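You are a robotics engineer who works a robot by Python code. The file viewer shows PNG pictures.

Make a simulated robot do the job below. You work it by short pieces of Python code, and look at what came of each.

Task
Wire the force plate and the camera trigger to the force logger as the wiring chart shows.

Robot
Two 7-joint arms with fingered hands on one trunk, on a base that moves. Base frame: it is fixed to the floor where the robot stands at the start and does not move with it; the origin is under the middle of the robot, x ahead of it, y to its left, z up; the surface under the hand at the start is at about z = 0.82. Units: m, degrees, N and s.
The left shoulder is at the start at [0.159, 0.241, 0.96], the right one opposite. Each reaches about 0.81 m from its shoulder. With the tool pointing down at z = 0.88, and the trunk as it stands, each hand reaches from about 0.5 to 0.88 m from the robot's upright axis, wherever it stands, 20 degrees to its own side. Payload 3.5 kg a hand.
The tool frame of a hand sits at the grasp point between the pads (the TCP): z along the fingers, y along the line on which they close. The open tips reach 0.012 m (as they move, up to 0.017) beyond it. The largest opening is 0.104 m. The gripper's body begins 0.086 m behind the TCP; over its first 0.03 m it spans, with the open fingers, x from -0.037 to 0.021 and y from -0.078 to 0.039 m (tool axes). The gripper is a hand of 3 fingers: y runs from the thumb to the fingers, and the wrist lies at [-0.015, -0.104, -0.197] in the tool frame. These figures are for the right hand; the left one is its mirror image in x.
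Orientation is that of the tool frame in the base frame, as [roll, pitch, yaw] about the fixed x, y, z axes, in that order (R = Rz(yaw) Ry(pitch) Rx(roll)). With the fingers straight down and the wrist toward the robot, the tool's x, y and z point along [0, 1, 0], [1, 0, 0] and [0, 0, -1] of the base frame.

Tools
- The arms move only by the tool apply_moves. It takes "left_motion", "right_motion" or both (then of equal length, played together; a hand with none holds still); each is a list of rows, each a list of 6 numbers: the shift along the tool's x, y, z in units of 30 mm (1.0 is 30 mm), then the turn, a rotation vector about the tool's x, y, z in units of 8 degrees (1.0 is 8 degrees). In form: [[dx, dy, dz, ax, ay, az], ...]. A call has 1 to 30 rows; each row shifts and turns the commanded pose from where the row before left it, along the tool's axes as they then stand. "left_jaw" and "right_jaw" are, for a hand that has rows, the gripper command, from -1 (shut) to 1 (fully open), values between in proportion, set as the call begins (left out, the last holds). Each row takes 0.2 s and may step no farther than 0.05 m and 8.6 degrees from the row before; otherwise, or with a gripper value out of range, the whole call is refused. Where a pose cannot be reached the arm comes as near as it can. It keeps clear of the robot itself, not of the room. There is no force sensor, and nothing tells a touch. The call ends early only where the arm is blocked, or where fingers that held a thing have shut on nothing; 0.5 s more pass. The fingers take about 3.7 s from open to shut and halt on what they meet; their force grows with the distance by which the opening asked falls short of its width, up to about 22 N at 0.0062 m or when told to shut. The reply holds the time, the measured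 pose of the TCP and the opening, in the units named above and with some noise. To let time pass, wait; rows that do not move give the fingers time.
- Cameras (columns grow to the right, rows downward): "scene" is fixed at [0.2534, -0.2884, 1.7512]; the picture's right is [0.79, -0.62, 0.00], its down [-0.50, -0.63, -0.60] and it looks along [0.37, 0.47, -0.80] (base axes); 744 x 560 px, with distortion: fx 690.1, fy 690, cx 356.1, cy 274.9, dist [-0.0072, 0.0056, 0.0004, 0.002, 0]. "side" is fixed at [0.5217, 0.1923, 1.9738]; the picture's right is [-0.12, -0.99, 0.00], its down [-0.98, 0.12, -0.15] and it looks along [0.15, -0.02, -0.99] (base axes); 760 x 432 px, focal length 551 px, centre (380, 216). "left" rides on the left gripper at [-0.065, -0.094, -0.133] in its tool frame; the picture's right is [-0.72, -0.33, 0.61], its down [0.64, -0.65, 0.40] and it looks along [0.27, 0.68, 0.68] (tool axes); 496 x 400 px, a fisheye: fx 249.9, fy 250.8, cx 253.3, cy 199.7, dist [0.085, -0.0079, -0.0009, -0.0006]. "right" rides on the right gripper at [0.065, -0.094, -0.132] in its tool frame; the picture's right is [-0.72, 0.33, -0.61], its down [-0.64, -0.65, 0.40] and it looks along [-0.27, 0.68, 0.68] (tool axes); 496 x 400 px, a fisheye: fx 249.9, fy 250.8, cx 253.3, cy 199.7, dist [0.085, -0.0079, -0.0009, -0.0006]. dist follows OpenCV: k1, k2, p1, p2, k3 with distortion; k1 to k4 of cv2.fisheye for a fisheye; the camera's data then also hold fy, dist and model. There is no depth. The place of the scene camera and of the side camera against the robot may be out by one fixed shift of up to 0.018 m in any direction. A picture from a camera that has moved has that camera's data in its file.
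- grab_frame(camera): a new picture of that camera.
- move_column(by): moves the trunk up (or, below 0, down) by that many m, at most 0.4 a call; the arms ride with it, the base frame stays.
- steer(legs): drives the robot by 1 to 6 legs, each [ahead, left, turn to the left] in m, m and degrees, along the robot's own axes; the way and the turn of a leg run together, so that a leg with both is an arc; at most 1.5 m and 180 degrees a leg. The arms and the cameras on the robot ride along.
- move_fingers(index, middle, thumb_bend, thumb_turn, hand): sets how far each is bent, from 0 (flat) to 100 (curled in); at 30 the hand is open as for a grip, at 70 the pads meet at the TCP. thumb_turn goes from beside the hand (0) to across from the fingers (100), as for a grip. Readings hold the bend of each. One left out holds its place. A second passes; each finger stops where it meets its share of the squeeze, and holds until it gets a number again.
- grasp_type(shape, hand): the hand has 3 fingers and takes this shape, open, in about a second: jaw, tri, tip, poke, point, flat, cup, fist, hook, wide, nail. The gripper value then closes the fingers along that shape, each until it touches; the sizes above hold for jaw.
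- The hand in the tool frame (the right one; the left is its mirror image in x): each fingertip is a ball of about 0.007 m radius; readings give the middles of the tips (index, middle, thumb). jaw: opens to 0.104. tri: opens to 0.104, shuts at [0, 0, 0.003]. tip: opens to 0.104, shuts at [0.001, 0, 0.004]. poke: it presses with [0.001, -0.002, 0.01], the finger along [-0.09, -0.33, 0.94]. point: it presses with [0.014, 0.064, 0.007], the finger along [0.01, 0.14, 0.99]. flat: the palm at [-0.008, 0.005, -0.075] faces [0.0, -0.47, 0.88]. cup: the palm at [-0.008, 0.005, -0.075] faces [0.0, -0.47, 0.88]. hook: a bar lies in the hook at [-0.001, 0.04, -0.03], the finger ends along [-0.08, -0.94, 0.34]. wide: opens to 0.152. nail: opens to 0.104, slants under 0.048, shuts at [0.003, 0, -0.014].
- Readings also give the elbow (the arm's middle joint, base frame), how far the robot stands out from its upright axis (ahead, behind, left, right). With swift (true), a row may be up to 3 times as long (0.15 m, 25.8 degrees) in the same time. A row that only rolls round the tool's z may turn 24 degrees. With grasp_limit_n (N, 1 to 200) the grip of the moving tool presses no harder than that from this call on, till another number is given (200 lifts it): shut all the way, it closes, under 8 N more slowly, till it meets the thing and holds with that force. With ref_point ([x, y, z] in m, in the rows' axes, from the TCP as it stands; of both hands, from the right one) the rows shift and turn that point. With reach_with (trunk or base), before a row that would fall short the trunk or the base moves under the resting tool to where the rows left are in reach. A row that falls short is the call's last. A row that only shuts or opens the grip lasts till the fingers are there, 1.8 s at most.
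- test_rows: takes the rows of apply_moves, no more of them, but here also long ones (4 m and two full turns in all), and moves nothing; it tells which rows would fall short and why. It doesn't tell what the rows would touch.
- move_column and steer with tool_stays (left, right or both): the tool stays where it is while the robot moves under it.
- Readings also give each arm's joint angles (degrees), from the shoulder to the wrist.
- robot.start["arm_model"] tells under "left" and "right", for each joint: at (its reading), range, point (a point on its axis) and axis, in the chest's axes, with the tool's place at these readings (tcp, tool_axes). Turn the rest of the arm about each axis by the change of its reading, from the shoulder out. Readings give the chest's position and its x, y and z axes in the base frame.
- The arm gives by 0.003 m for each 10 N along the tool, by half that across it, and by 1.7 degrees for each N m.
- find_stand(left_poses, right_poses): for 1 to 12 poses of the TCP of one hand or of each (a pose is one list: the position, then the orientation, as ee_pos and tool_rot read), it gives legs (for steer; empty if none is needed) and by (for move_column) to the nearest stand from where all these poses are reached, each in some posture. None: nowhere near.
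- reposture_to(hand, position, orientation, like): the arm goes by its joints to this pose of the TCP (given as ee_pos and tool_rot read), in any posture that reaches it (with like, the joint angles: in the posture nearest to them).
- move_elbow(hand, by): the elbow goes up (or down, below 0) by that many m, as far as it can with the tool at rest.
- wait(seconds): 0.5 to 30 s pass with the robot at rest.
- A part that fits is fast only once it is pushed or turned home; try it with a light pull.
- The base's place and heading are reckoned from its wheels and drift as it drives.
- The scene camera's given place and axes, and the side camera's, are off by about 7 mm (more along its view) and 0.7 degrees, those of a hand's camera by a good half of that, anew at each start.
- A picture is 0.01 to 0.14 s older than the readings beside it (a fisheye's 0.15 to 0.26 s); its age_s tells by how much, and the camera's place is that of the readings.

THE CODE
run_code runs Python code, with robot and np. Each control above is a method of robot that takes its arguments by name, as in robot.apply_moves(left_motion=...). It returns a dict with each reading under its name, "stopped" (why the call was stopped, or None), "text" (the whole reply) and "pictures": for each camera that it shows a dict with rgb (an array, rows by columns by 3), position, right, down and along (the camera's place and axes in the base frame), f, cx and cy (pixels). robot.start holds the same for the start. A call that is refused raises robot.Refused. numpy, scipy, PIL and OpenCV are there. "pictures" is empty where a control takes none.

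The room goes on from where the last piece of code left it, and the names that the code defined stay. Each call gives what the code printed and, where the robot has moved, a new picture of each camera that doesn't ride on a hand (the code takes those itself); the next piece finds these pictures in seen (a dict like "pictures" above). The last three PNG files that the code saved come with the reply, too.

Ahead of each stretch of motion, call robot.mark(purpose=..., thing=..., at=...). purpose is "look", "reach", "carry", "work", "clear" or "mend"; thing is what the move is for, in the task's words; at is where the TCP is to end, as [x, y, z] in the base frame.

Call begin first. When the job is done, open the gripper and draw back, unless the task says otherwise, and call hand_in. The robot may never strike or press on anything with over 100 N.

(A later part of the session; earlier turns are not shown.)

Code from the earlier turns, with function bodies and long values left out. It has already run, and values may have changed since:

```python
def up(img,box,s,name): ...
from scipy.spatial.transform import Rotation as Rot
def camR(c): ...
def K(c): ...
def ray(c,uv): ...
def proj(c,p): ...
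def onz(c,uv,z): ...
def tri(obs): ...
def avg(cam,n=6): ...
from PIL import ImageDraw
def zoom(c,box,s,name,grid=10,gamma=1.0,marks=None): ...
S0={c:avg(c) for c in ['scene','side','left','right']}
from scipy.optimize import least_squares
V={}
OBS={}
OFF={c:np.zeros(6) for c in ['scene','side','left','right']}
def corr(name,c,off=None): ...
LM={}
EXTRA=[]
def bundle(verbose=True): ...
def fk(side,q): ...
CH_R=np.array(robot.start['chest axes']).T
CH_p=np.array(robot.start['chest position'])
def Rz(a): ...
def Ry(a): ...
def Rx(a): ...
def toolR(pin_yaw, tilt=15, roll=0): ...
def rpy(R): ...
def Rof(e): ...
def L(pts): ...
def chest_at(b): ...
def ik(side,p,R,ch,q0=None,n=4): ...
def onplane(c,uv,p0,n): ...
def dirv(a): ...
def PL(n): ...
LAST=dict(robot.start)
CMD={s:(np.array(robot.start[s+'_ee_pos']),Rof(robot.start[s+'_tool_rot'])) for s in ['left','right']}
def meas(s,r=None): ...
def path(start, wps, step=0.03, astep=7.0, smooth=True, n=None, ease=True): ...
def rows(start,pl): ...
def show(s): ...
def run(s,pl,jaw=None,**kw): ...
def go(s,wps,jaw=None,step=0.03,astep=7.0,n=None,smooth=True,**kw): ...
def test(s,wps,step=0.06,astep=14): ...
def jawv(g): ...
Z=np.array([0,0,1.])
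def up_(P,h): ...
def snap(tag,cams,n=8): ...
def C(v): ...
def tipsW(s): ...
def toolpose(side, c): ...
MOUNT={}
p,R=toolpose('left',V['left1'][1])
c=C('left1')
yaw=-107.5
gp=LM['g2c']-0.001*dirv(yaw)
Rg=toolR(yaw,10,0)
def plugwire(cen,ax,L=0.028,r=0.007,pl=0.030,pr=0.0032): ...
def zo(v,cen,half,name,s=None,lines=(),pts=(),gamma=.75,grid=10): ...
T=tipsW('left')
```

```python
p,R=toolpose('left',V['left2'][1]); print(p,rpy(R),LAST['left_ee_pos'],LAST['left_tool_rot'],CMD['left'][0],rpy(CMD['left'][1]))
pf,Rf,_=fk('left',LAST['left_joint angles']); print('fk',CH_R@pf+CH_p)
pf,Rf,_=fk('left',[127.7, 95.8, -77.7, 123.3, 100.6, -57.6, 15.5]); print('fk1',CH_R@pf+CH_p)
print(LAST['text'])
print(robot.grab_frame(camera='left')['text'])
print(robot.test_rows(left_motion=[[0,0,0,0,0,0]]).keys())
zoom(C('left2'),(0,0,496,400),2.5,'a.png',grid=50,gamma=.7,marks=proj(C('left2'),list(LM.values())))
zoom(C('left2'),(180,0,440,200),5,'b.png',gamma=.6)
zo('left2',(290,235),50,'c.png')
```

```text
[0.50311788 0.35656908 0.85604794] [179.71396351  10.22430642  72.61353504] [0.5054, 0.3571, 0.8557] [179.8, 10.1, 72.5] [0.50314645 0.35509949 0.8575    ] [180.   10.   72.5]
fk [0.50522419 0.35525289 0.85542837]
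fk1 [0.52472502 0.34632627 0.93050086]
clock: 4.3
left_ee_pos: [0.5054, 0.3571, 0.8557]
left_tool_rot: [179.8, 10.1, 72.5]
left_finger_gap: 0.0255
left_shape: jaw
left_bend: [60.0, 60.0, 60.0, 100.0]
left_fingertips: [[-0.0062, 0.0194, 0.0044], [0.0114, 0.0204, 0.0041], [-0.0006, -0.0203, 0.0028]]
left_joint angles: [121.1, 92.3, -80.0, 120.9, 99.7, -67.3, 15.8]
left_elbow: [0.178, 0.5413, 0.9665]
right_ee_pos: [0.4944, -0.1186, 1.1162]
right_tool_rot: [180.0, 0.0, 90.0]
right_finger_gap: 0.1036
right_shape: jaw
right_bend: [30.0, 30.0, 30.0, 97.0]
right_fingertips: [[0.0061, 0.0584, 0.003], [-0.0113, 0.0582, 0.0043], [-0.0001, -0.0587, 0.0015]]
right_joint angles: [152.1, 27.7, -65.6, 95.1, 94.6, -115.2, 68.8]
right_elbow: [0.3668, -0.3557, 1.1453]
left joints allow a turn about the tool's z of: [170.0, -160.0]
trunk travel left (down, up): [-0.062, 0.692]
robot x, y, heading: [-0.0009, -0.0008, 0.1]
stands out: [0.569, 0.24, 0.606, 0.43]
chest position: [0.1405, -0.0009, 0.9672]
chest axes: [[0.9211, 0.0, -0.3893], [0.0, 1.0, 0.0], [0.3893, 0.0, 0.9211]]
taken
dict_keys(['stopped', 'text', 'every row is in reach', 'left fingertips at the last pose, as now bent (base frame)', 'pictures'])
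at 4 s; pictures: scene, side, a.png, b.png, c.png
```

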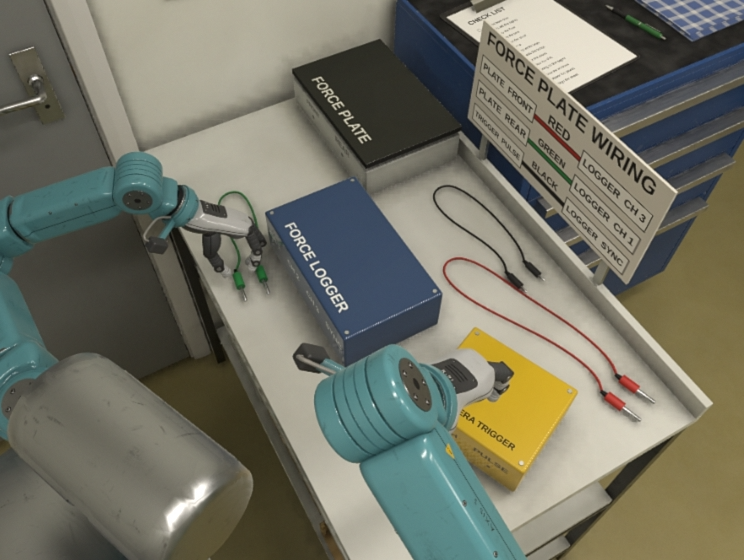

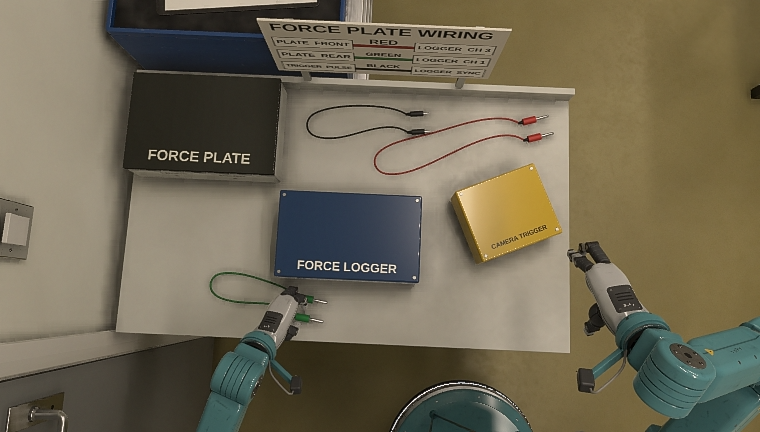

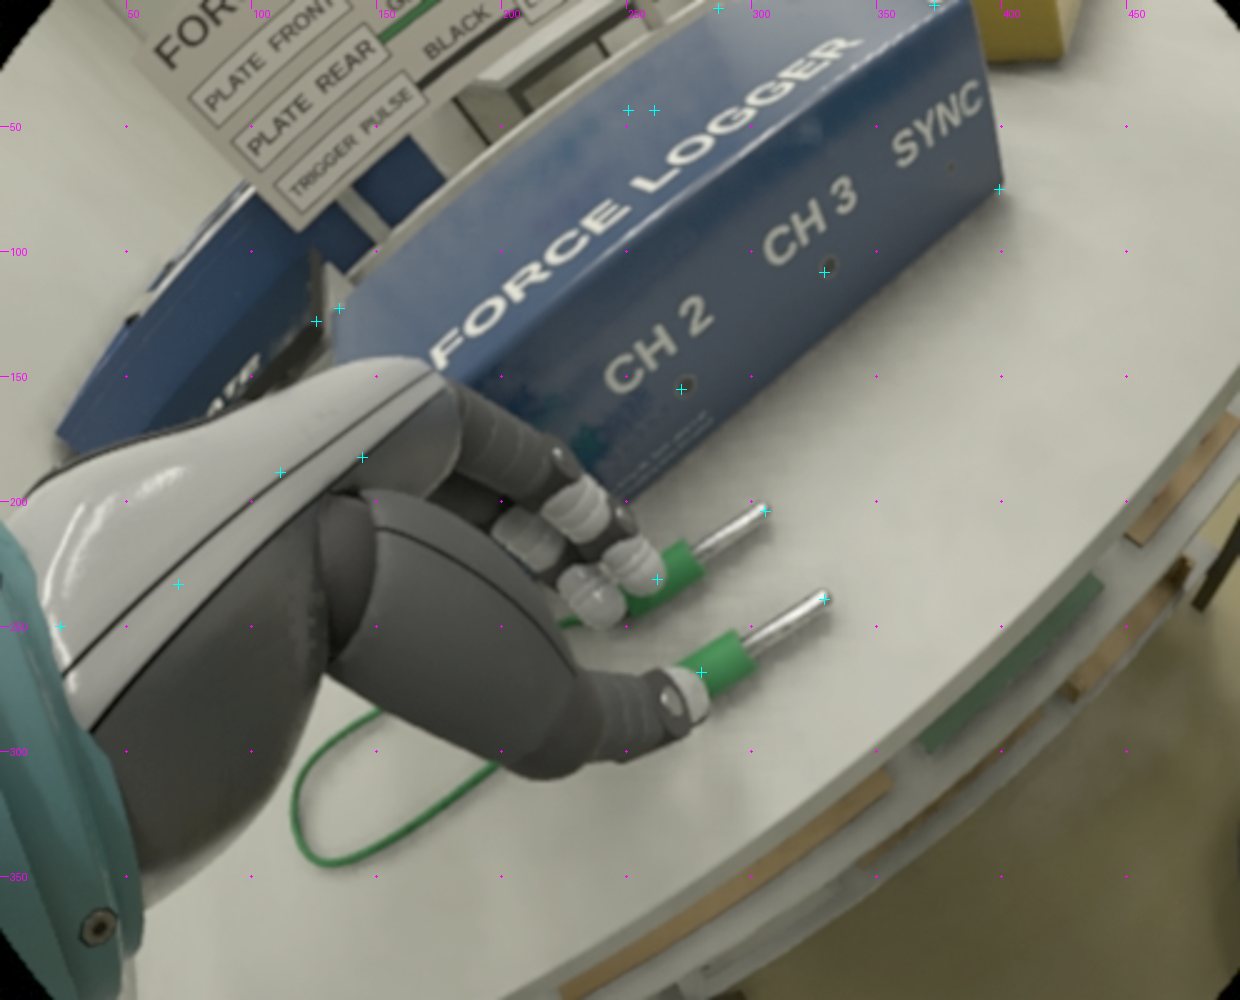

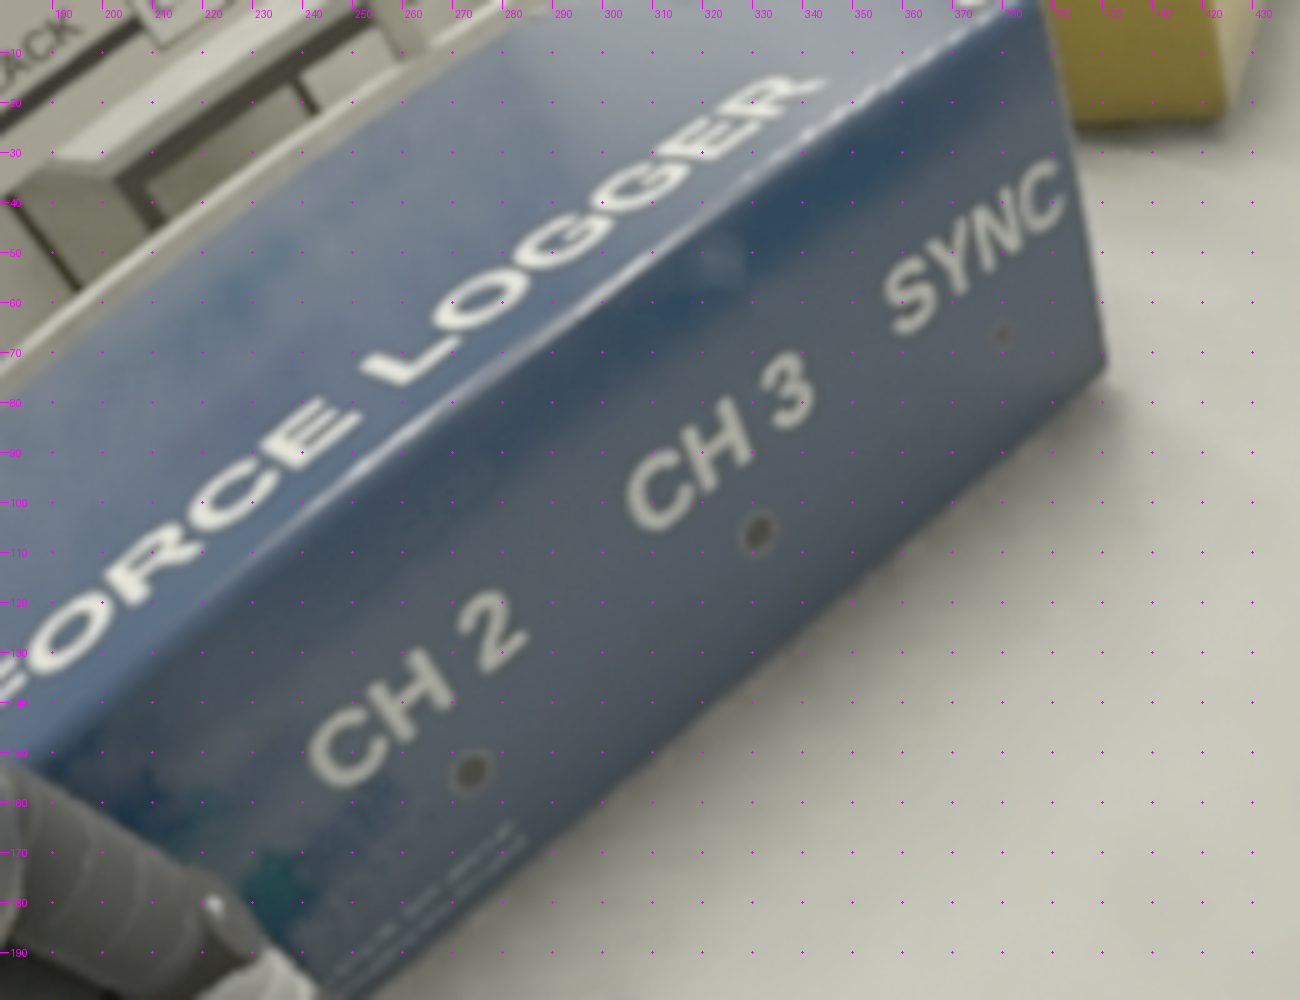

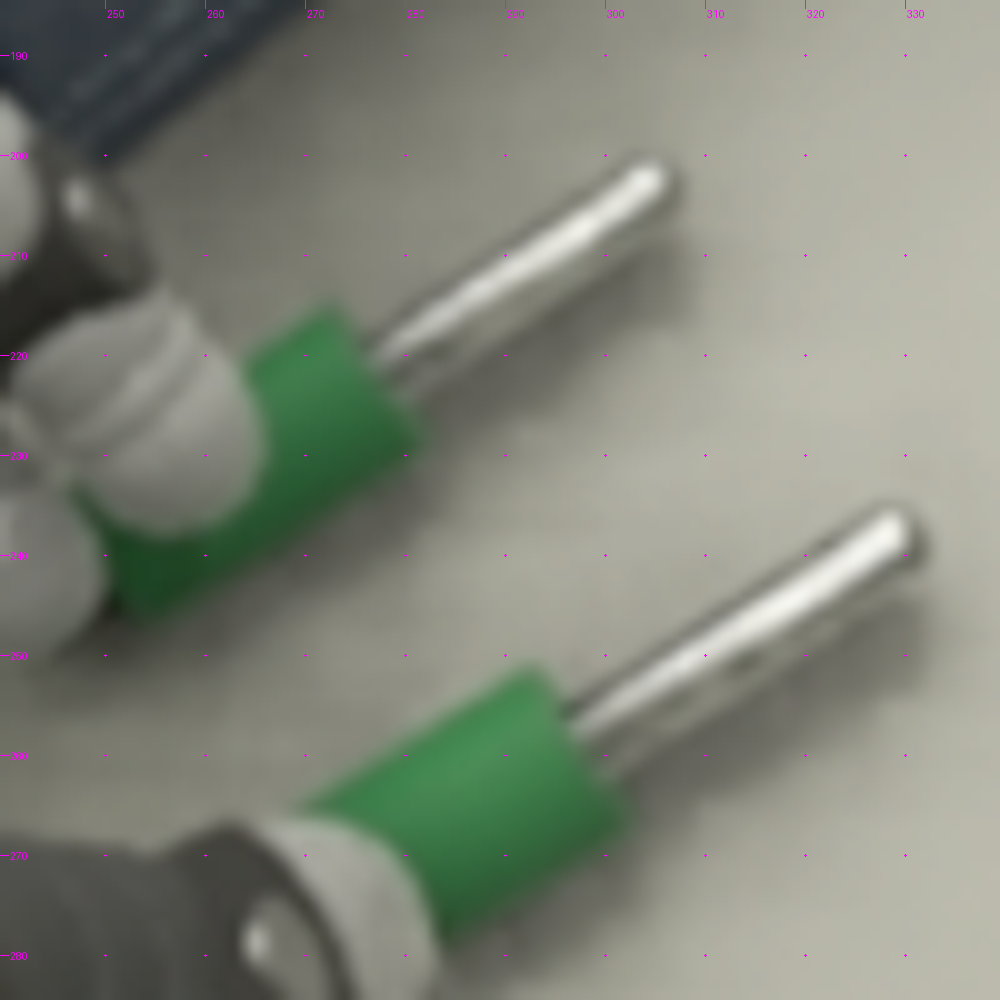

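```python
MOUNT['left']=(MOUNT['left'][0],np.array([-0.0649,-0.0937,-0.1327]))
MOUNT['right']=(MOUNT['right'][0],np.array([0.0648,-0.0940,-0.1323]))
def TP(v): return toolpose(V[v][0],V[v][1])
def now(s): return toolpose(s,robot.grab_frame(camera=s)['pictures'][s])
def tipsW(s):
    p,R=now(s); return np.array(LAST[s+'_fingertips'])@R.T+p
OBS['left2']={'s2':(273.9,154.1),'s3':(331.2,106.1),'sS':(379.9,66.6),'Lbr':(401.5,73.6),'g1t':(307.8,202.9),'g2t':(332.4,238.3),'g1c':(263.6,230.8)}
TIES=[]
def tie(view,handview,pt,uv,sg=0.8):
    p,R=TP(handview); TIES.append((view,R@np.array(pt)+p,np.array(uv),sg))
ti,tm_,tt=[-0.0062,0.0197,0.0044],[0.0115,0.0202,0.0039],[0,-0.0205,0.0027]
tie('left2','left2',ti,(257.0,229.4));tie('left2','left2',tm_,(240.8,242.4))
tie('scene2','left2',tt,(226.6,271.5));tie('scene2','left2',tm_,(248.9,260.3));tie('scene2','left2',ti,(251.6,266.5))
tie('side2','left2',tt,(297,325.3));
tie('side1','left1',[0,-0.0225,0.0026],(295.2,316.4));tie('scene1','left1',[0,-0.0225,0.0026],(232.5,244.5));tie('scene1','left1',[-0.0062,0.0215,0.0044],(259,233.3))
tie('right0','right0',[0.006,0.0587,0.003],(264,191));tie('right0','right0',[-0.011,0.0587,0.004],(277,203.7))
tie('side0','right0',[0,-0.059,0.002],(588.7,329.8));tie('side0','right0',[0.006,0.0587,0.003],(571.7,254),1.2)
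tie('scene0','right0',[0.006,0.0587,0.003],(493.3,394.8),1.2)
EXTRA.clear()
EXTRA.append(lambda off,lm:[(proj(corr(*V[v],off[V[v][0]]),p)-uv)/sg for v,p,uv,sg in TIES])
def logger_con(off,lm):
    t=lm['Lnr']-lm['Lnl']; t=t/np.linalg.norm(t); n=np.cross(Z,t); m=(lm['Lnr']+lm['Lnl'])/2
    ns=[k for k in ['s1','s2','s3','sS'] if k in lm]
    d=np.array([(lm[k]-m)@n for k in ns]); z=np.array([lm[k][2] for k in ns])
    return np.r_[(d-d.mean())/0.0002,(z-z.mean())/0.0002]
EXTRA.append(logger_con)
bundle()
t=LM['Lnr']-LM['Lnl']; tL=t/np.linalg.norm(t); nL=np.cross(Z,tL); m=(LM['Lnr']+LM['Lnl'])/2
print(nL,[(k,round((LM[k]-m)@tL,4),round((LM[k]-m)@nL,4)) for k in ['s2','s3','sS','Lbr','Lnr','g1c']])
p,R=now('left'); print(R.T@(LM['g2c']-p), LM['g2c']-p)
```

```text
scene [  1.3  -7.4 -18.4] [-1.15 -0.38 -0.16] sd [3.  2.8 2. ] [0.15 0.16 0.12]
side [-3.2  3.3  2.3] [-0.05  0.2  -0.26] sd [3.8 4.  1.7] [0.22 0.2  0.11]
left [ 1.9 -3.9  4.1] [-0.45 -0.05 -0.1 ] sd [0.5 0.6 0.6] [0.09 0.08 0.09]
right [-0.1  0.3 -9.1] [ 0.22 -0.04 -0.03] sd [0.8 0.9 1.2] [0.16 0.15 0.09]
Lbr [0.5424 0.1155 0.8215] [0.7 0.6 0.8] {'scene0': 0.8, 'left0': 0.9, 'right0': 0.5, 'left1': 1.1, 'left2': 0.6}
Lfl [0.7419 0.3556 0.9087] [0.9 0.8 0.8] {'side0': 0.1, 'scene0': 0.1, 'left0': 0.4, 'right0': 0.3}
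Lfr [0.7005 0.0982 0.9089] [0.9 0.6 0.8] {'side0': 0.2, 'scene0': 0.3, 'left0': 0.7, 'right0': 0.1}
Lnl [0.5932 0.3798 0.9087] [0.7 0.7 0.8] {'side0': 0.1, 'scene0': 0.2, 'left0': 0.2}
Lnr [0.5524 0.1221 0.9087] [0.6 0.5 0.7] {'side0': 0.2, 'scene0': 0.7, 'left0': 1.3, 'right0': 0.4, 'left1': 0.8}
Pnl [0.8328 0.6695 0.9006] [1.5 1.8 1.9] {'side0': 0.3, 'scene0': 0.4}
Pnr [0.7861 0.3728 0.9007] [1.2 1.1 1.9] {'side0': 0.1, 'scene0': 0.1}
Tfl [0.7045 0.0091 0.8998] [1.  0.7 0.9] {'side0': 0.4, 'scene0': 0.2, 'left0': 0.3, 'right0': 0.3}
Tfr [ 0.7407 -0.1369  0.8998] [1.2 0.9 0.9] {'side0': 0.1, 'scene0': 0.1, 'left0': 0.4, 'right0': 0.3}
Tnl [ 0.5782 -0.0225  0.8999] [0.8 0.7 0.9] {'side0': 0.4, 'left0': 0.7, 'right0': 0.2}
Tnr [ 0.6143 -0.168   0.8998] [1.  0.9 0.9] {'side0': 0.1, 'scene0': 0.0, 'left0': 0.5, 'right0': 0.3}
b1c [0.9053 0.068  0.8229] [1.6 1.  1.6] {'side0': 0.3, 'scene0': 0.2, 'left0': 0.4, 'right0': 0.6}
b2c [0.8641 0.07   0.8237] [1.5 0.9 1.5] {'side0': 0.2, 'scene0': 0.2, 'left0': 0.2, 'right0': 0.2}
g1c [0.5366 0.3424 0.8267] [0.7 0.4 0.9] {'side0': 0.2, 'scene0': 0.1, 'left0': 0.4, 'left1': 0.3, 'left2': 0.3}
g1t [0.524  0.3008 0.8246] [0.7 0.5 1. ] {'side0': 0.2, 'scene0': 0.1, 'left0': 0.2, 'left1': 0.8, 'left2': 0.9}
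g2c [0.4993 0.3541 0.8267] [0.7 0.5 0.9] {'scene0': 0.3, 'left0': 0.6, 'left1': 0.3}
g2t [0.4861 0.3123 0.8249] [0.6 0.5 1.1] {'side0': 0.3, 'scene0': 0.2, 'left0': 0.5, 'left1': 0.9, 'left2': 1.0}
r1c [ 0.8608 -0.1711  0.8267] [1.6 1.2 0.9] {'side0': 0.2, 'scene0': 0.0, 'left0': 0.0, 'right0': 0.3}
r1t [ 0.8661 -0.2144  0.8282] [1.9 1.3 2.3] {'side0': 0.0, 'scene0': 0.0}
r2c [ 0.8221 -0.1765  0.8268] [1.5 1.2 0.9] {'side0': 0.4, 'scene0': 0.1, 'right0': 0.3}
r2t [ 0.8268 -0.2194  0.8287] [1.8 1.3 2.3] {'side0': 0.2, 'scene0': 0.1}
s2 [0.5676 0.2873 0.8505] [0.9 0.5 0.9] {'left0': 0.3, 'left1': 0.5, 'left2': 0.6}
s3 [0.5567 0.2179 0.8505] [0.9 0.7 0.9] {'left0': 0.5, 'left1': 1.3, 'left2': 0.5}
sF [0.8193 0.5818 0.8491] [1.4 1.4 1.3] {'side0': 0.7, 'scene0': 0.4, 'left1': 1.3}
sP [ 0.5955 -0.1368  0.8497] [1.6 0.8 2.7] {'scene0': 0.2, 'right0': 0.3}
sR [0.8001 0.4633 0.8492] [1.2 1.2 1.4] {'side0': 0.2, 'scene0': 0.1, 'right0': 0.5}
sS [0.5457 0.1489 0.8505] [0.9 1.1 0.9] {'left1': 0.6, 'left2': 0.5}
[ 0.98769599 -0.15638597  0.        ] [('s2', np.float64(-0.0351), np.float64(-0.0108)), ('s3', np.float64(0.0352), np.float64(-0.0108)), ('sS', np.float64(0.1051), np.float64(-0.0108)), ('Lbr', np.float64(0.1386), np.float64(-0.0088)), ('Lnr', np.float64(0.1305), np.float64(0.0)), ('g1c', np.float64(-0.0847), np.float64(-0.0501))]
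[ 0.00116432 -0.00460554  0.02946708] [-0.00547643 -0.00256962 -0.02922809]
at 4 s; pictures: none, as the robot has not moved
```

```python
from scipy.sparse import lil_matrix
VOFF={}; FS={c:0.0 for c in OFF}; STAND={}; BOFF={}
def applyb(b,p):
    return (np.asarray(p)-BC)@Rot.from_rotvec(b[3:]).as_matrix().T+BC+b[:3]
BC=np.array([0.1,0,0.])
def camfull(v,off,voff,fs,boff):
    cn,c=V[v]; d=corr(cn,c,off[cn]+voff.get(v,0))
    d['f']=c['f']*(1+fs[cn]); d['fy']=c.get('fy',c['f'])*(1+fs[cn])
    if cn in('left','right') and STAND.get(v,0) in boff:
        b=boff[STAND[v]]; Rb=Rot.from_rotvec(b[3:]).as_matrix(); d['position']=applyb(b,d['position'])
        for k in('right','down','along'): d[k]=Rb@d[k]
    return d
def C(v): return camfull(v,OFF,VOFF,FS,BOFF)
SG={}
def bundle(verbose=True,vp=0.0003,vr=0.05,fsig=0.005,only=None):
    cams=list(OFF); hv=[v for v in OBS if V[v][0] in('left','right')]; bs=list(BOFF)
    names=sorted({n for v in OBS for n in OBS[v]}); names=[n for n in names if sum(n in OBS[v] for v in OBS)>=2]
    x0=np.concatenate([OFF[c] for c in cams]+[[FS[c] for c in cams]]+[VOFF.get(v,np.zeros(6)) for v in hv]+[BOFF[b] for b in bs]+[LM[n] if n in LM else tri([(C(v),OBS[v][n]) for v in OBS if n in OBS[v]])[0] for n in names])
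    k1=28+6*len(hv); k=k1+6*len(bs)
    def unpack(x): return {c:x[6*i:6*i+6] for i,c in enumerate(cams)},{v:x[28+6*i:34+6*i] for i,v in enumerate(hv)},dict(zip(cams,x[24:28])),{b:x[k1+6*i:k1+6*i+6] for i,b in enumerate(bs)},{n:x[k+3*i:k+3+3*i] for i,n in enumerate(names)}
    def res(x):
        off,voff,fs,bo,lm=unpack(x); r=[]; cc={v:camfull(v,off,voff,fs,bo) for v in set(OBS)|{t[0] for t in TIES}}
        for v in OBS:
            ns=[n for n in OBS[v] if n in lm]
            if ns: r.append(((proj(cc[v],[lm[n] for n in ns]).reshape(-1,2)-np.array([OBS[v][n] for n in ns]))/np.array([[SG.get(n,0.3)] for n in ns])).ravel())
        for c in cams:
            sp,sr=(0.011,0.6) if c in('scene','side') else (0.004,0.4)
            r+= [off[c][:3]/sp,off[c][3:]/np.radians(sr),[fs[c]/fsig]]
        for v in hv: r+=[voff[v][:3]/vp,voff[v][3:]/np.radians(vr)]
        for b in bs: r.append(bo[b]/np.array([.01,.01,.0005,.0005,.0005,.02]))
        for g in (['Lfl','Lfr','Lnl','Lnr'],['Tfl','Tfr','Tnl','Tnr'],['g1c','g2c','r1c','r2c'],['Pnl','Pnr'],['sF','sR']):
            z=np.array([lm[n][2] for n in g if n in lm]); r.append((z-z.mean())/0.0003)
        r+=[(proj(cc[v],p)-uv)/sg for v,p,uv,sg in TIES]
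        r.append(logger_con(off,lm))
        return np.concatenate(r)
    s=least_squares(res,x0,loss='soft_l1',f_scale=2,x_scale=0.001,max_nfev=25)
    off,voff,fs,bo,lm=unpack(s.x); OFF.update(off); LM.update(lm); VOFF.update(voff); FS.update(fs); BOFF.update(bo)
    sd=np.sqrt(np.diag(np.linalg.inv(s.jac.T@s.jac)))
    print('cost',round(s.cost,1),'fs',{c:round(f*100,2) for c,f in fs.items()})
    for i,c in enumerate(cams): print(c,np.round(off[c][:3]*1000,1),np.round(np.degrees(off[c][3:]),2))
    for v in hv[-5:]: print(v,np.round(voff[v][:3]*1000,1),np.round(np.degrees(voff[v][3:]),2))
    for b in bs: print('stand',b,np.round(bo[b][:3]*1000,1),np.round(np.degrees(bo[b][3:]),2))
    if verbose:
        for i,n in enumerate(names):
            if only and not any(n.startswith(o) for o in only): continue
            e={v:float(np.round(np.linalg.norm(proj(C(v),lm[n])-OBS[v][n]),1)) for v in OBS if n in OBS[v]}
            print(n,np.round(lm[n],4),np.round(sd[k+3*i:k+3+3*i]*1000,1),e)
for n in ['g1t','g2t','r1t','r2t','Lbr','Pnl','Pnr']: SG[n]=0.7
bundle(False,1e-5,0.001,1e-5);bundle(False,1e-5,0.001,0.02);bundle(False,0.002,0.4,1e-5);bundle(True,0.0005,0.1,0.01,only=['g','s','L'])
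p,R=now('left'); print(R.T@(LM['g2c']-p), LM['g2c']-p)
```

```text
cost 116.7 fs {'scene': np.float64(-0.0), 'side': np.float64(0.0), 'left': np.float64(-0.0), 'right': np.float64(-0.0)}
scene [  1.1  -7.4 -18.8] [-1.15 -0.36 -0.1 ]
side [-2.7  3.4  2.2] [-0.04  0.18 -0.23]
left [ 2.1 -3.8  3.9] [-0.42 -0.08 -0.03]
right [ 0.  -0.1 -9.5] [ 0.13 -0.03 -0.05]
left0 [0. 0. 0.] [-0. -0.  0.]
right0 [ 0. -0. -0.] [ 0. -0. -0.]
left1 [ 0. -0. -0.] [ 0.  0. -0.]
left2 [-0.  0.  0.] [-0. -0. -0.]
cost 112.6 fs {'scene': np.float64(-1.65), 'side': np.float64(-0.14), 'left': np.float64(-0.24), 'right': np.float64(-0.78)}
scene [ 1.  -7.9 -3.8] [-1.19 -0.34 -0.12]
side [-1.8  5.4  1.7] [ 0.09  0.14 -0.22]
left [ 2.3 -3.8  4.4] [-0.41 -0.13 -0.06]
right [-0.8 -0.6 -6.3] [ 0.05  0.17 -0.02]
left0 [0. 0. 0.] [-0.  0.  0.]
right0 [-0. -0. -0.] [ 0.  0. -0.]
left1 [ 0. -0. -0.] [ 0.  0. -0.]
left2 [-0.  0.  0.] [-0. -0. -0.]
cost 1268.5 fs {'scene': np.float64(-0.52), 'side': np.float64(0.0), 'left': np.float64(0.0), 'right': np.float64(-0.0)}
scene [ 1.4 -7.6 -4.9] [-1.2  -0.31 -0.12]
side [-1.8  5.3  1.5] [ 0.09  0.14 -0.22]
left [ 2.3 -3.8  4. ] [-0.4  -0.13 -0.06]
right [-1.1 -0.7 -7. ] [ 0.06  0.15 -0.02]
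left0 [0.2 0.1 0.1] [0.01 0.01 0.01]
right0 [-0.3 -0.1 -0.7] [ 0.01 -0.02  0.  ]
left1 [ 0.2 -0.4 -0.6] [ 0.  0. -0.]
left2 [-0.4  0.2  0.2] [-0.   -0.01  0.  ]
cost 74.0 fs {'scene': np.float64(-1.04), 'side': np.float64(-0.06), 'left': np.float64(-0.33), 'right': np.float64(-0.53)}
scene [ 0.7 -4.  -6.8] [-1.02 -0.36  0.13]
side [0.5 0.7 4.1] [-0.24  0.07  0.03]
left [ 3.  -2.9  4.5] [-0.1  -0.25  0.12]
right [-0.6 -0.7 -8.1] [-0.16 -0.02  0.13]
left0 [0.5 0.4 1.3] [-0.04  0.08  0.09]
right0 [-0.  -0.  -0.1] [-0.01 -0.    0.01]
left1 [ 0.  -0.6 -1.9] [ 0.04 -0.03 -0.07]
left2 [-0.5  0.1  0.1] [-0.01 -0.06 -0.01]
Lbr [0.5413 0.1156 0.8222] [0.9 0.8 1.2] {'scene0': 0.6, 'left0': 0.6, 'right0': 0.3, 'left1': 0.3, 'left2': 0.1}
Lfl [0.7414 0.354  0.9097] [1.  0.8 1. ] {'side0': 0.1, 'scene0': 0.0, 'left0': 0.4, 'right0': 0.2}
Lfr [0.6986 0.0971 0.9098] [1.  0.6 0.9] {'side0': 0.0, 'scene0': 0.1, 'left0': 0.3, 'right0': 0.1}
Lnl [0.5931 0.3789 0.9097] [0.7 0.7 1. ] {'side0': 0.2, 'scene0': 0.2, 'left0': 0.1}
Lnr [0.5509 0.1216 0.9097] [0.7 0.5 0.9] {'side0': 0.1, 'scene0': 0.5, 'left0': 0.5, 'right0': 0.3, 'left1': 0.3}
g1c [0.5365 0.3423 0.8273] [0.7 0.4 1. ] {'side0': 0.1, 'scene0': 0.1, 'left0': 0.1, 'left1': 0.2, 'left2': 0.1}
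g1t [0.5237 0.3007 0.8253] [0.9 0.6 1.5] {'side0': 0.2, 'scene0': 0.1, 'left0': 0.3, 'left1': 0.3, 'left2': 0.3}
g2c [0.4991 0.3538 0.8273] [0.7 0.5 1. ] {'scene0': 0.1, 'left0': 0.2, 'left1': 0.0}
g2t [0.4858 0.3123 0.8255] [0.9 0.6 1.6] {'side0': 0.2, 'scene0': 0.2, 'left0': 0.4, 'left1': 0.2, 'left2': 0.4}
s2 [0.5678 0.2869 0.8507] [0.9 0.5 1.1] {'left0': 0.4, 'left1': 0.1, 'left2': 0.2}
s3 [0.5564 0.2176 0.8507] [0.9 0.6 1.1] {'left0': 0.4, 'left1': 0.4, 'left2': 0.2}
sF [0.8194 0.5801 0.8515] [1.5 1.5 1.5] {'side0': 0.3, 'scene0': 0.3, 'left1': 0.4}
sP [ 0.5925 -0.1367  0.8509] [1.5 0.9 2.3] {'scene0': 0.2, 'right0': 0.3}
sR [0.7994 0.461  0.8516] [1.3 1.2 1.5] {'side0': 0.1, 'scene0': 0.0, 'right0': 0.1}
sS [0.5451 0.1482 0.8507] [0.9 0.9 1.1] {'left1': 0.2, 'left2': 0.1}
[ 0.00072354 -0.00476664  0.02893218] [-0.00573401 -0.00284417 -0.02862424]
at 4 s; pictures: none, as the robot has not moved
```

```python
bundle(True,0.0015,0.15,0.002,only=['g','s'])
def sync(s): CMD[s]=now(s)
sync('left')
gp=LM['g2c']-0.001*dirv(yaw)+0.0052*Z
Rg=toolR(yaw,7,2)
robot.mark(purpose='reach',thing='green lead, first plug',at=[float(v) for v in gp])
go('left',[(gp+0.012*Z,Rg),(gp,Rg)],step=0.007,astep=2)
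print(now('left')[0]-gp, tipsW('left'))
def hold(s,n,jaw,**kw): return run(s,[CMD[s]]*n,jaw,**kw)
hold('left',1,-1)
snap('3',['left','side','scene'])
T=tipsW('left'); print(now('left')[0]-gp,T)
zo('left3',LM['g2c'],70,'a.png',pts=T,lines=plugwire(LM['g2c'],LM['g2t']-LM['g2c'])+plugwire(LM['g1c'],LM['g1t']-LM['g1c']))
zo('side3',LM['g2c'],35,'b.png',pts=T)
zo('scene3',LM['g2c'],45,'c.png',pts=T)
```

```text
cost 63.2 fs {'scene': np.float64(-0.1), 'side': np.float64(0.04), 'left': np.float64(-0.13), 'right': np.float64(-0.06)}
scene [  0.6  -2.6 -14.1] [-0.94 -0.39  0.13]
side [0.7 0.1 5.5] [-0.31  0.05  0.01]
left [ 2.9 -2.4  3.7] [-0.01 -0.21  0.11]
right [-0.1 -0.3 -9.3] [-0.1  -0.16  0.13]
left0 [1.  1.3 2.7] [0.02 0.07 0.08]
right0 [-0.  -0.  -0.9] [-0.01 -0.02  0.02]
left1 [ 0.1 -1.6 -2.3] [-0.05 -0.09 -0.04]
left2 [-0.6 -0.1  0.3] [ 0.03 -0.02 -0.02]
g1c [0.5363 0.3422 0.8278] [0.7 0.5 1. ] {'side0': 0.2, 'scene0': 0.1, 'left0': 0.0, 'left1': 0.1, 'left2': 0.1}
g1t [0.5233 0.3006 0.8259] [1.  0.6 1.5] {'side0': 0.2, 'scene0': 0.1, 'left0': 0.4, 'left1': 0.3, 'left2': 0.3}
g2c [0.4989 0.3537 0.8277] [0.7 0.5 1.1] {'scene0': 0.2, 'left0': 0.0, 'left1': 0.1}
g2t [0.4855 0.3123 0.8259] [0.9 0.6 1.7] {'side0': 0.1, 'scene0': 0.3, 'left0': 0.5, 'left1': 0.1, 'left2': 0.3}
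s2 [0.5671 0.2869 0.8516] [0.9 0.5 1.2] {'left0': 0.3, 'left1': 0.1, 'left2': 0.2}
s3 [0.5557 0.2178 0.8515] [0.9 0.6 1.2] {'left0': 0.3, 'left1': 0.3, 'left2': 0.1}
sF [0.818  0.579  0.8524] [1.4 1.4 1.5] {'side0': 0.3, 'scene0': 0.4, 'left1': 0.3}
sP [ 0.592  -0.1358  0.8512] [1.5 0.8 2.2] {'scene0': 0.2, 'right0': 0.3}
sR [0.798  0.4603 0.8525] [1.3 1.2 1.5] {'side0': 0.0, 'scene0': 0.0, 'right0': 0.1}
sS [0.5444 0.1485 0.8516] [0.9 1.  1.2] {'left1': 0.2, 'left2': 0.2}
left pos [0.5002 0.3543 0.8357] err mm [ 1.  -0.4  2.8] rot err [ 0.54  0.05 -0.38] gap 0.0255 bend [60.0, 61.0, 60.0, 100.0] tips [[-0.0062, 0.0194, 0.0044], [0.0114, 0.0204, 0.0041], [-0.0006, -0.0203, 0.0028]] q [118.8, 95.0, -81.4, 125.9, 94.3, -62.9, 16.5] elb [0.1601, 0.5444, 0.9657] chest [0.1401, -0.001, 0.9673] t 5.5
[-3.87098613e-05  7.45245756e-04  3.69725973e-03] [[0.51565656 0.34309383 0.83353601]
 [0.52201873 0.35944691 0.83181861]
 [0.47961003 0.36071712 0.83325711]]
left pos [0.4993 0.3538 0.835 ] err mm [ 0.1 -0.9  2.1] rot err [ 0.44  0.4  -0.32] gap 0.0101 bend [68.0, 67.0, 66.0, 100.0] tips [[-0.0072, 0.0108, 0.004], [0.0115, 0.0126, 0.0024], [0.0002, -0.0106, 0.0015]] q [118.7, 94.9, -81.5, 125.8, 94.4, -63.0, 16.5] elb [0.1623, 0.5437, 0.9634] chest [0.1405, -0.0009, 0.9672] t 6.7
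[0.00082023 0.00142106 0.00145461] [[0.50798927 0.34548675 0.83149824]
 [0.51549932 0.36277237 0.83095385]
 [0.48995407 0.35936422 0.83255529]]
at 7 s; pictures: scene, side, a.png, b.png, c.png
```

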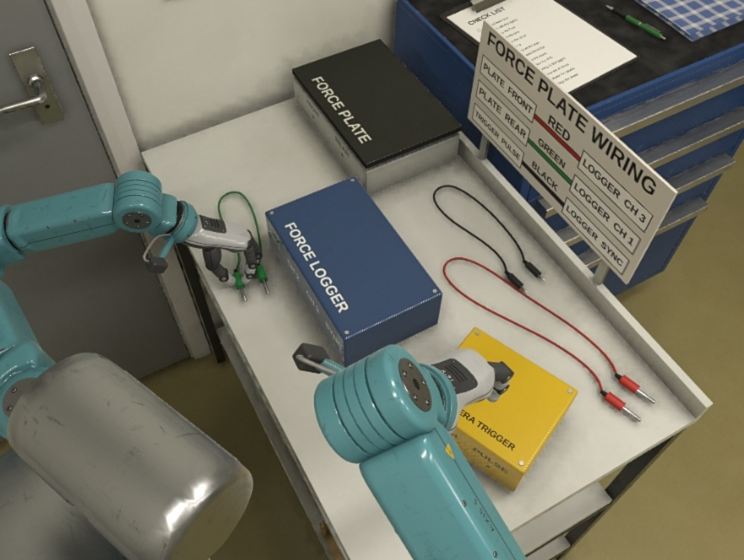

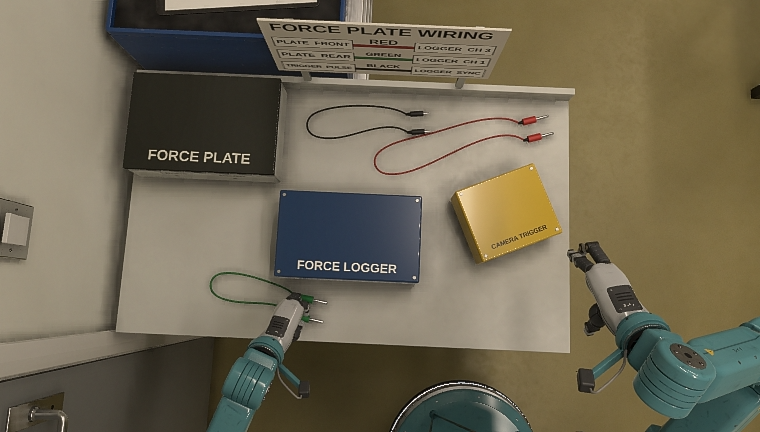

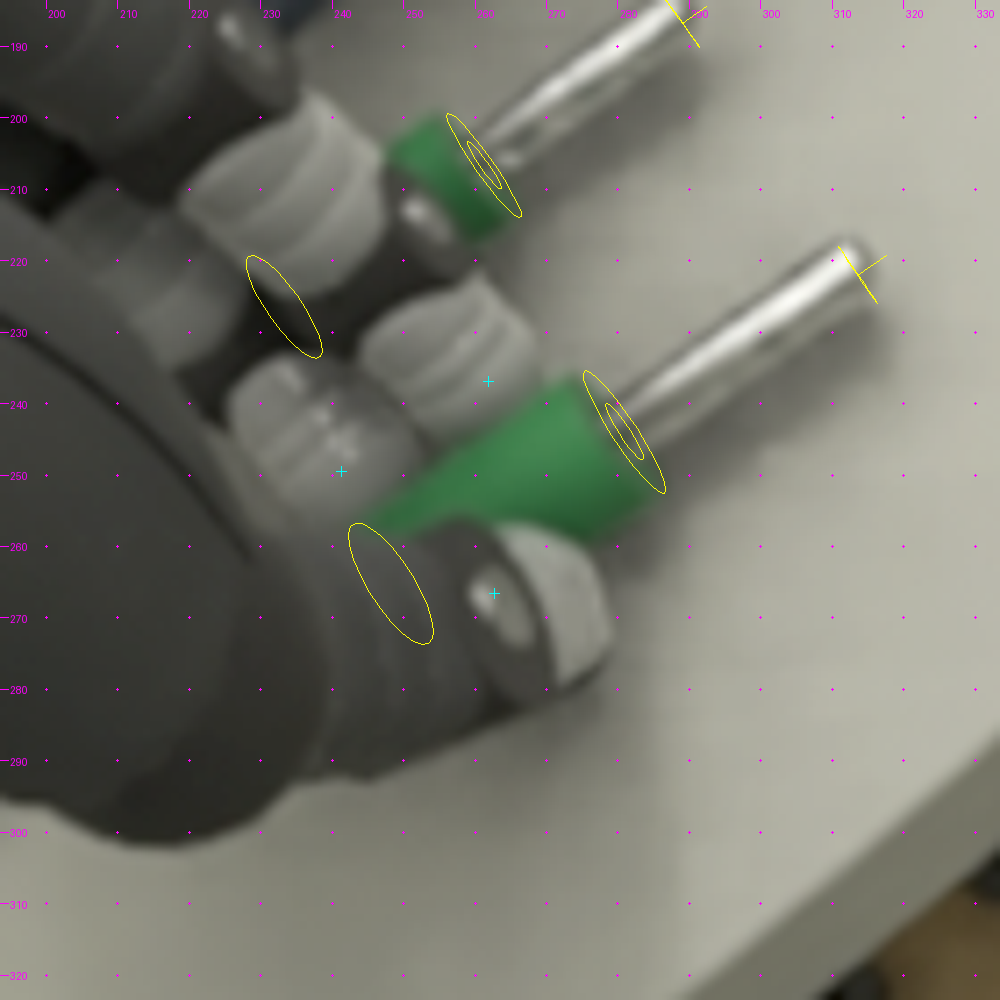

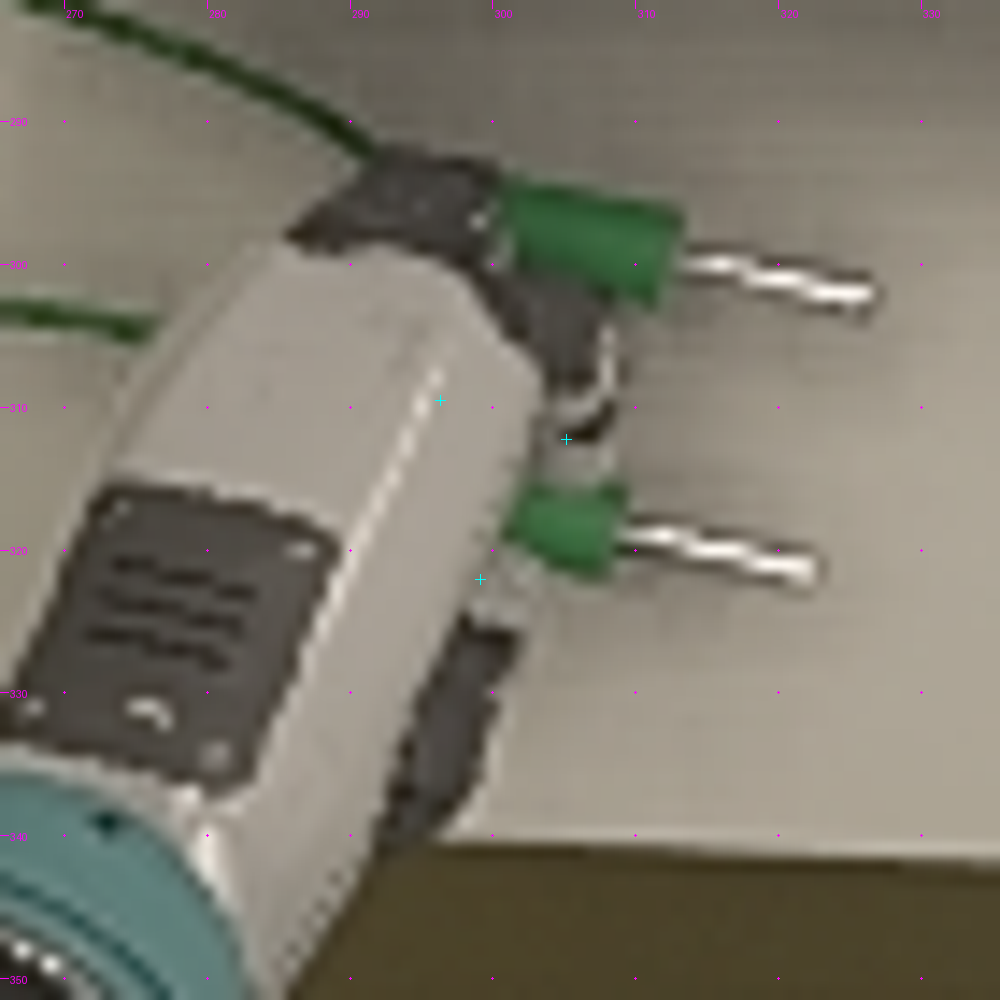

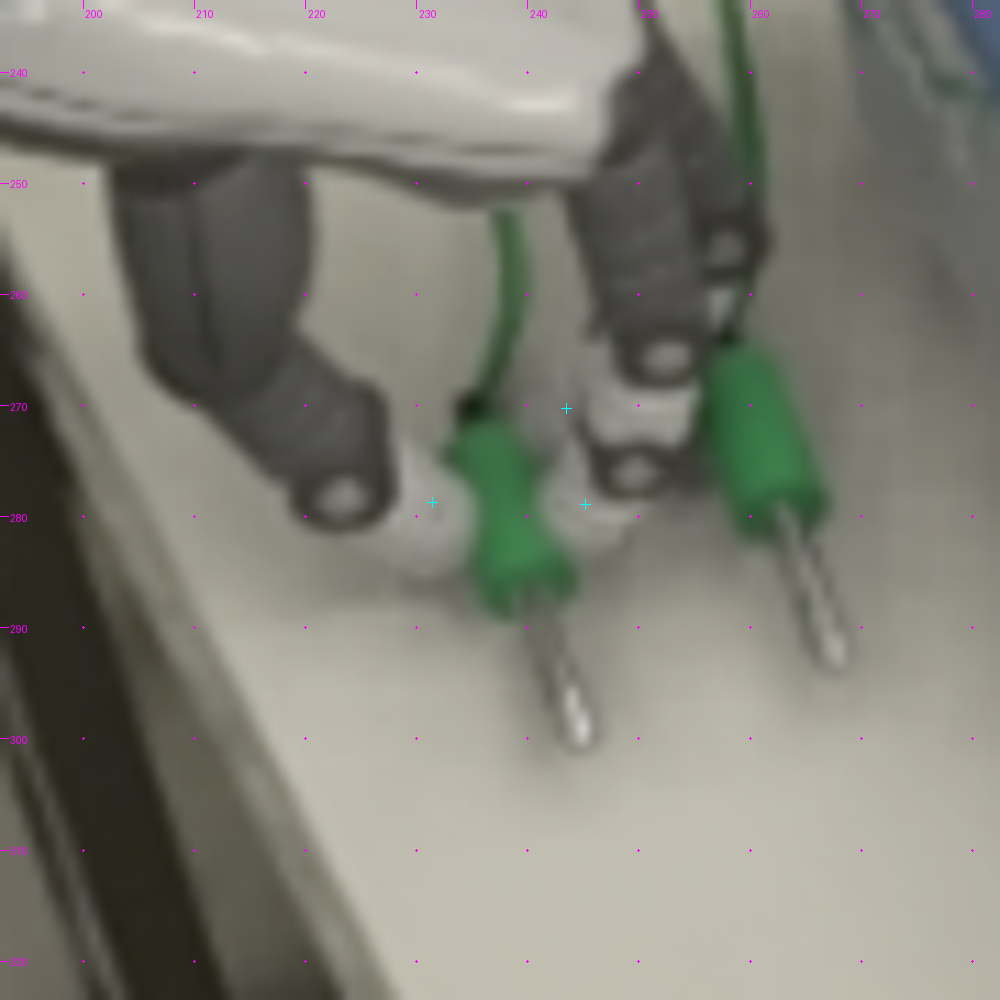

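```python
from scipy import ndimage as ndi
def blob(v,uv,r=6,dark=True,ch=None):
    img=V[v][1]['rgb'].astype(float); g=img.mean(2) if ch is None else img[...,ch]
    if len(uv)==3: uv=proj(C(v),uv)
    x,y=int(round(uv[0])),int(round(uv[1])); a=g[y-r:y+r+1,x-r:x+r+1]; Y,X=np.mgrid[y-r:y+r+1,x-r:x+r+1]
    sm=ndi.gaussian_filter(a,1); sm=(sm-ndi.gaussian_filter(a,3))*(1 if dark else -1); i=np.unravel_index(np.argmin(sm),a.shape)
    def f(p):
        dx,dy=X-p[0],Y-p[1]; u=p[2]*dx+p[3]*dy; w=p[4]*dy
        return (p[6]+p[7]*dx+p[8]*dy+p[5]*np.exp(-(u*u+w*w)**1.3)-a).ravel()
    s=least_squares(f,[X[i],Y[i],.4,0,.4,a[i]-np.median(a),np.median(a),0,0],loss='soft_l1',f_scale=3)
    return tuple(np.round(s.x[:2],2))
for v in ['left1','left2']:
    for n in ['s2','s3','sS']:
        b=blob(v,OBS[v][n],5,ch=2); print(v,n,b,OBS[v][n]); OBS[v][n]=b
OBS['left3']={n:blob('left3',LM[n],6,ch=2) for n in ['s2','s3','sS']}; print(OBS['left3'],proj(C('left3'),[LM[n] for n in ['s2','s3','sS']]))
p,R=TP('left3')
ax=LM['g2t']-LM['g2c']; ax/=np.linalg.norm(ax)
PLUG={'c':R.T@(LM['g2c']-p),'a':R.T@ax}; print(PLUG)
def align(a_tool,yaw,roll=0,pitch=0):
    # tool rotation that puts the plug axis level along yaw
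    R=toolR(yaw,10,roll); w=R@a_tool; d=dirv(yaw)*np.cos(np.radians(pitch))+Z*np.sin(np.radians(pitch)); k=np.cross(w,d)
    return Rot.from_rotvec(k/np.linalg.norm(k)*np.arctan2(np.linalg.norm(k),w@d)).as_matrix()@R
def at_socket(sock,yaw,gap,roll=0,tiplen=0.044):
    R=align(PLUG['a'],yaw,roll); return (sock-gap*dirv(yaw)-R@(PLUG['c']+tiplen*PLUG['a']),R)
t=LM['Pnr']-LM['Pnl']; yawP=np.degrees(np.arctan2(t[1],t[0]))+90; t=LM['Lnr']-LM['Lnl']; yawL=np.degrees(np.arctan2(t[1],t[0]))+90; print(yawP,yawL)
e=up_(at_socket(LM['sR'],yawP,0.115),0.02)
robot.mark(purpose='carry',thing='green plug to PLATE REAR',at=[float(v) for v in at_socket(LM['sR'],yawP,0.005)[0]])
s0=CMD['left']
pl=[up_(s0,0.005),up_(s0,0.014)]; pl+=path(pl[-1],[up_(s0,0.075),(np.array([0.53,0.475,0.925]),toolR(-45,9,0)),e],step=0.025,astep=7)
run('left',pl)
snap('4',['left','side','scene','right'])
def plugW(v):
    p,R=TP(v); return p+R@PLUG['c'],R@PLUG['a']
pc,pa=plugW('left4')
zoom(C('left4'),(0,0,496,400),2.5,'a.png',grid=50,gamma=.7,marks=proj(C('left4'),[LM[n] for n in ['sR','sF','Lfl','Lnl','Pnr','Lfr']]))
zo('left4',pc+0.015*pa,50,'b.png',lines=plugwire(pc,pa))
```

```text
left1 s2 (np.float64(325.68), np.float64(238.22)) (325.7, 237.9)
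left1 s3 (np.float64(375.87), np.float64(196.08)) (375.7, 196.2)
left1 sS (np.float64(418.7), np.float64(157.06)) (418.6, 156.7)
left2 s2 (np.float64(273.84), np.float64(153.98)) (273.9, 154.1)
left2 s3 (np.float64(331.19), np.float64(106.09)) (331.2, 106.1)
left2 sS (np.float64(379.9), np.float64(66.64)) (379.9, 66.6)
{'s2': (np.float64(253.93), np.float64(135.93)), 's3': (np.float64(313.15), np.float64(82.31)), 'sS': (np.float64(364.23), np.float64(38.85))} [[255.22804643 136.33158582]
 [313.9555023   82.99837057]
 [364.77992547  39.22971723]]
{'c': array([-0.00181208, -0.0005089 ,  0.00690198]), 'a': array([-9.87529581e-01,  4.06266224e-04,  1.57433041e-01])}
-9.264538580419966 -9.339446457779601
left pos [0.6384 0.4869 0.8783] err mm [ 0.1  0.1 -0.7] rot err [ 0.25  0.32 -0.18] gap 0.0084 bend [68.0, 67.0, 66.0, 100.0] tips [[-0.0067, 0.0106, 0.0037], [0.0091, 0.0121, 0.0035], [-0.0009, -0.0106, 0.0038]] q [125.8, 60.8, -87.2, 87.8, 56.5, -105.7, 100.9] elb [0.3271, 0.4876, 1.0003] chest [0.1409, -0.0009, 0.9672] t 11.0
at 11 s; pictures: scene, side, a.png, b.png
```

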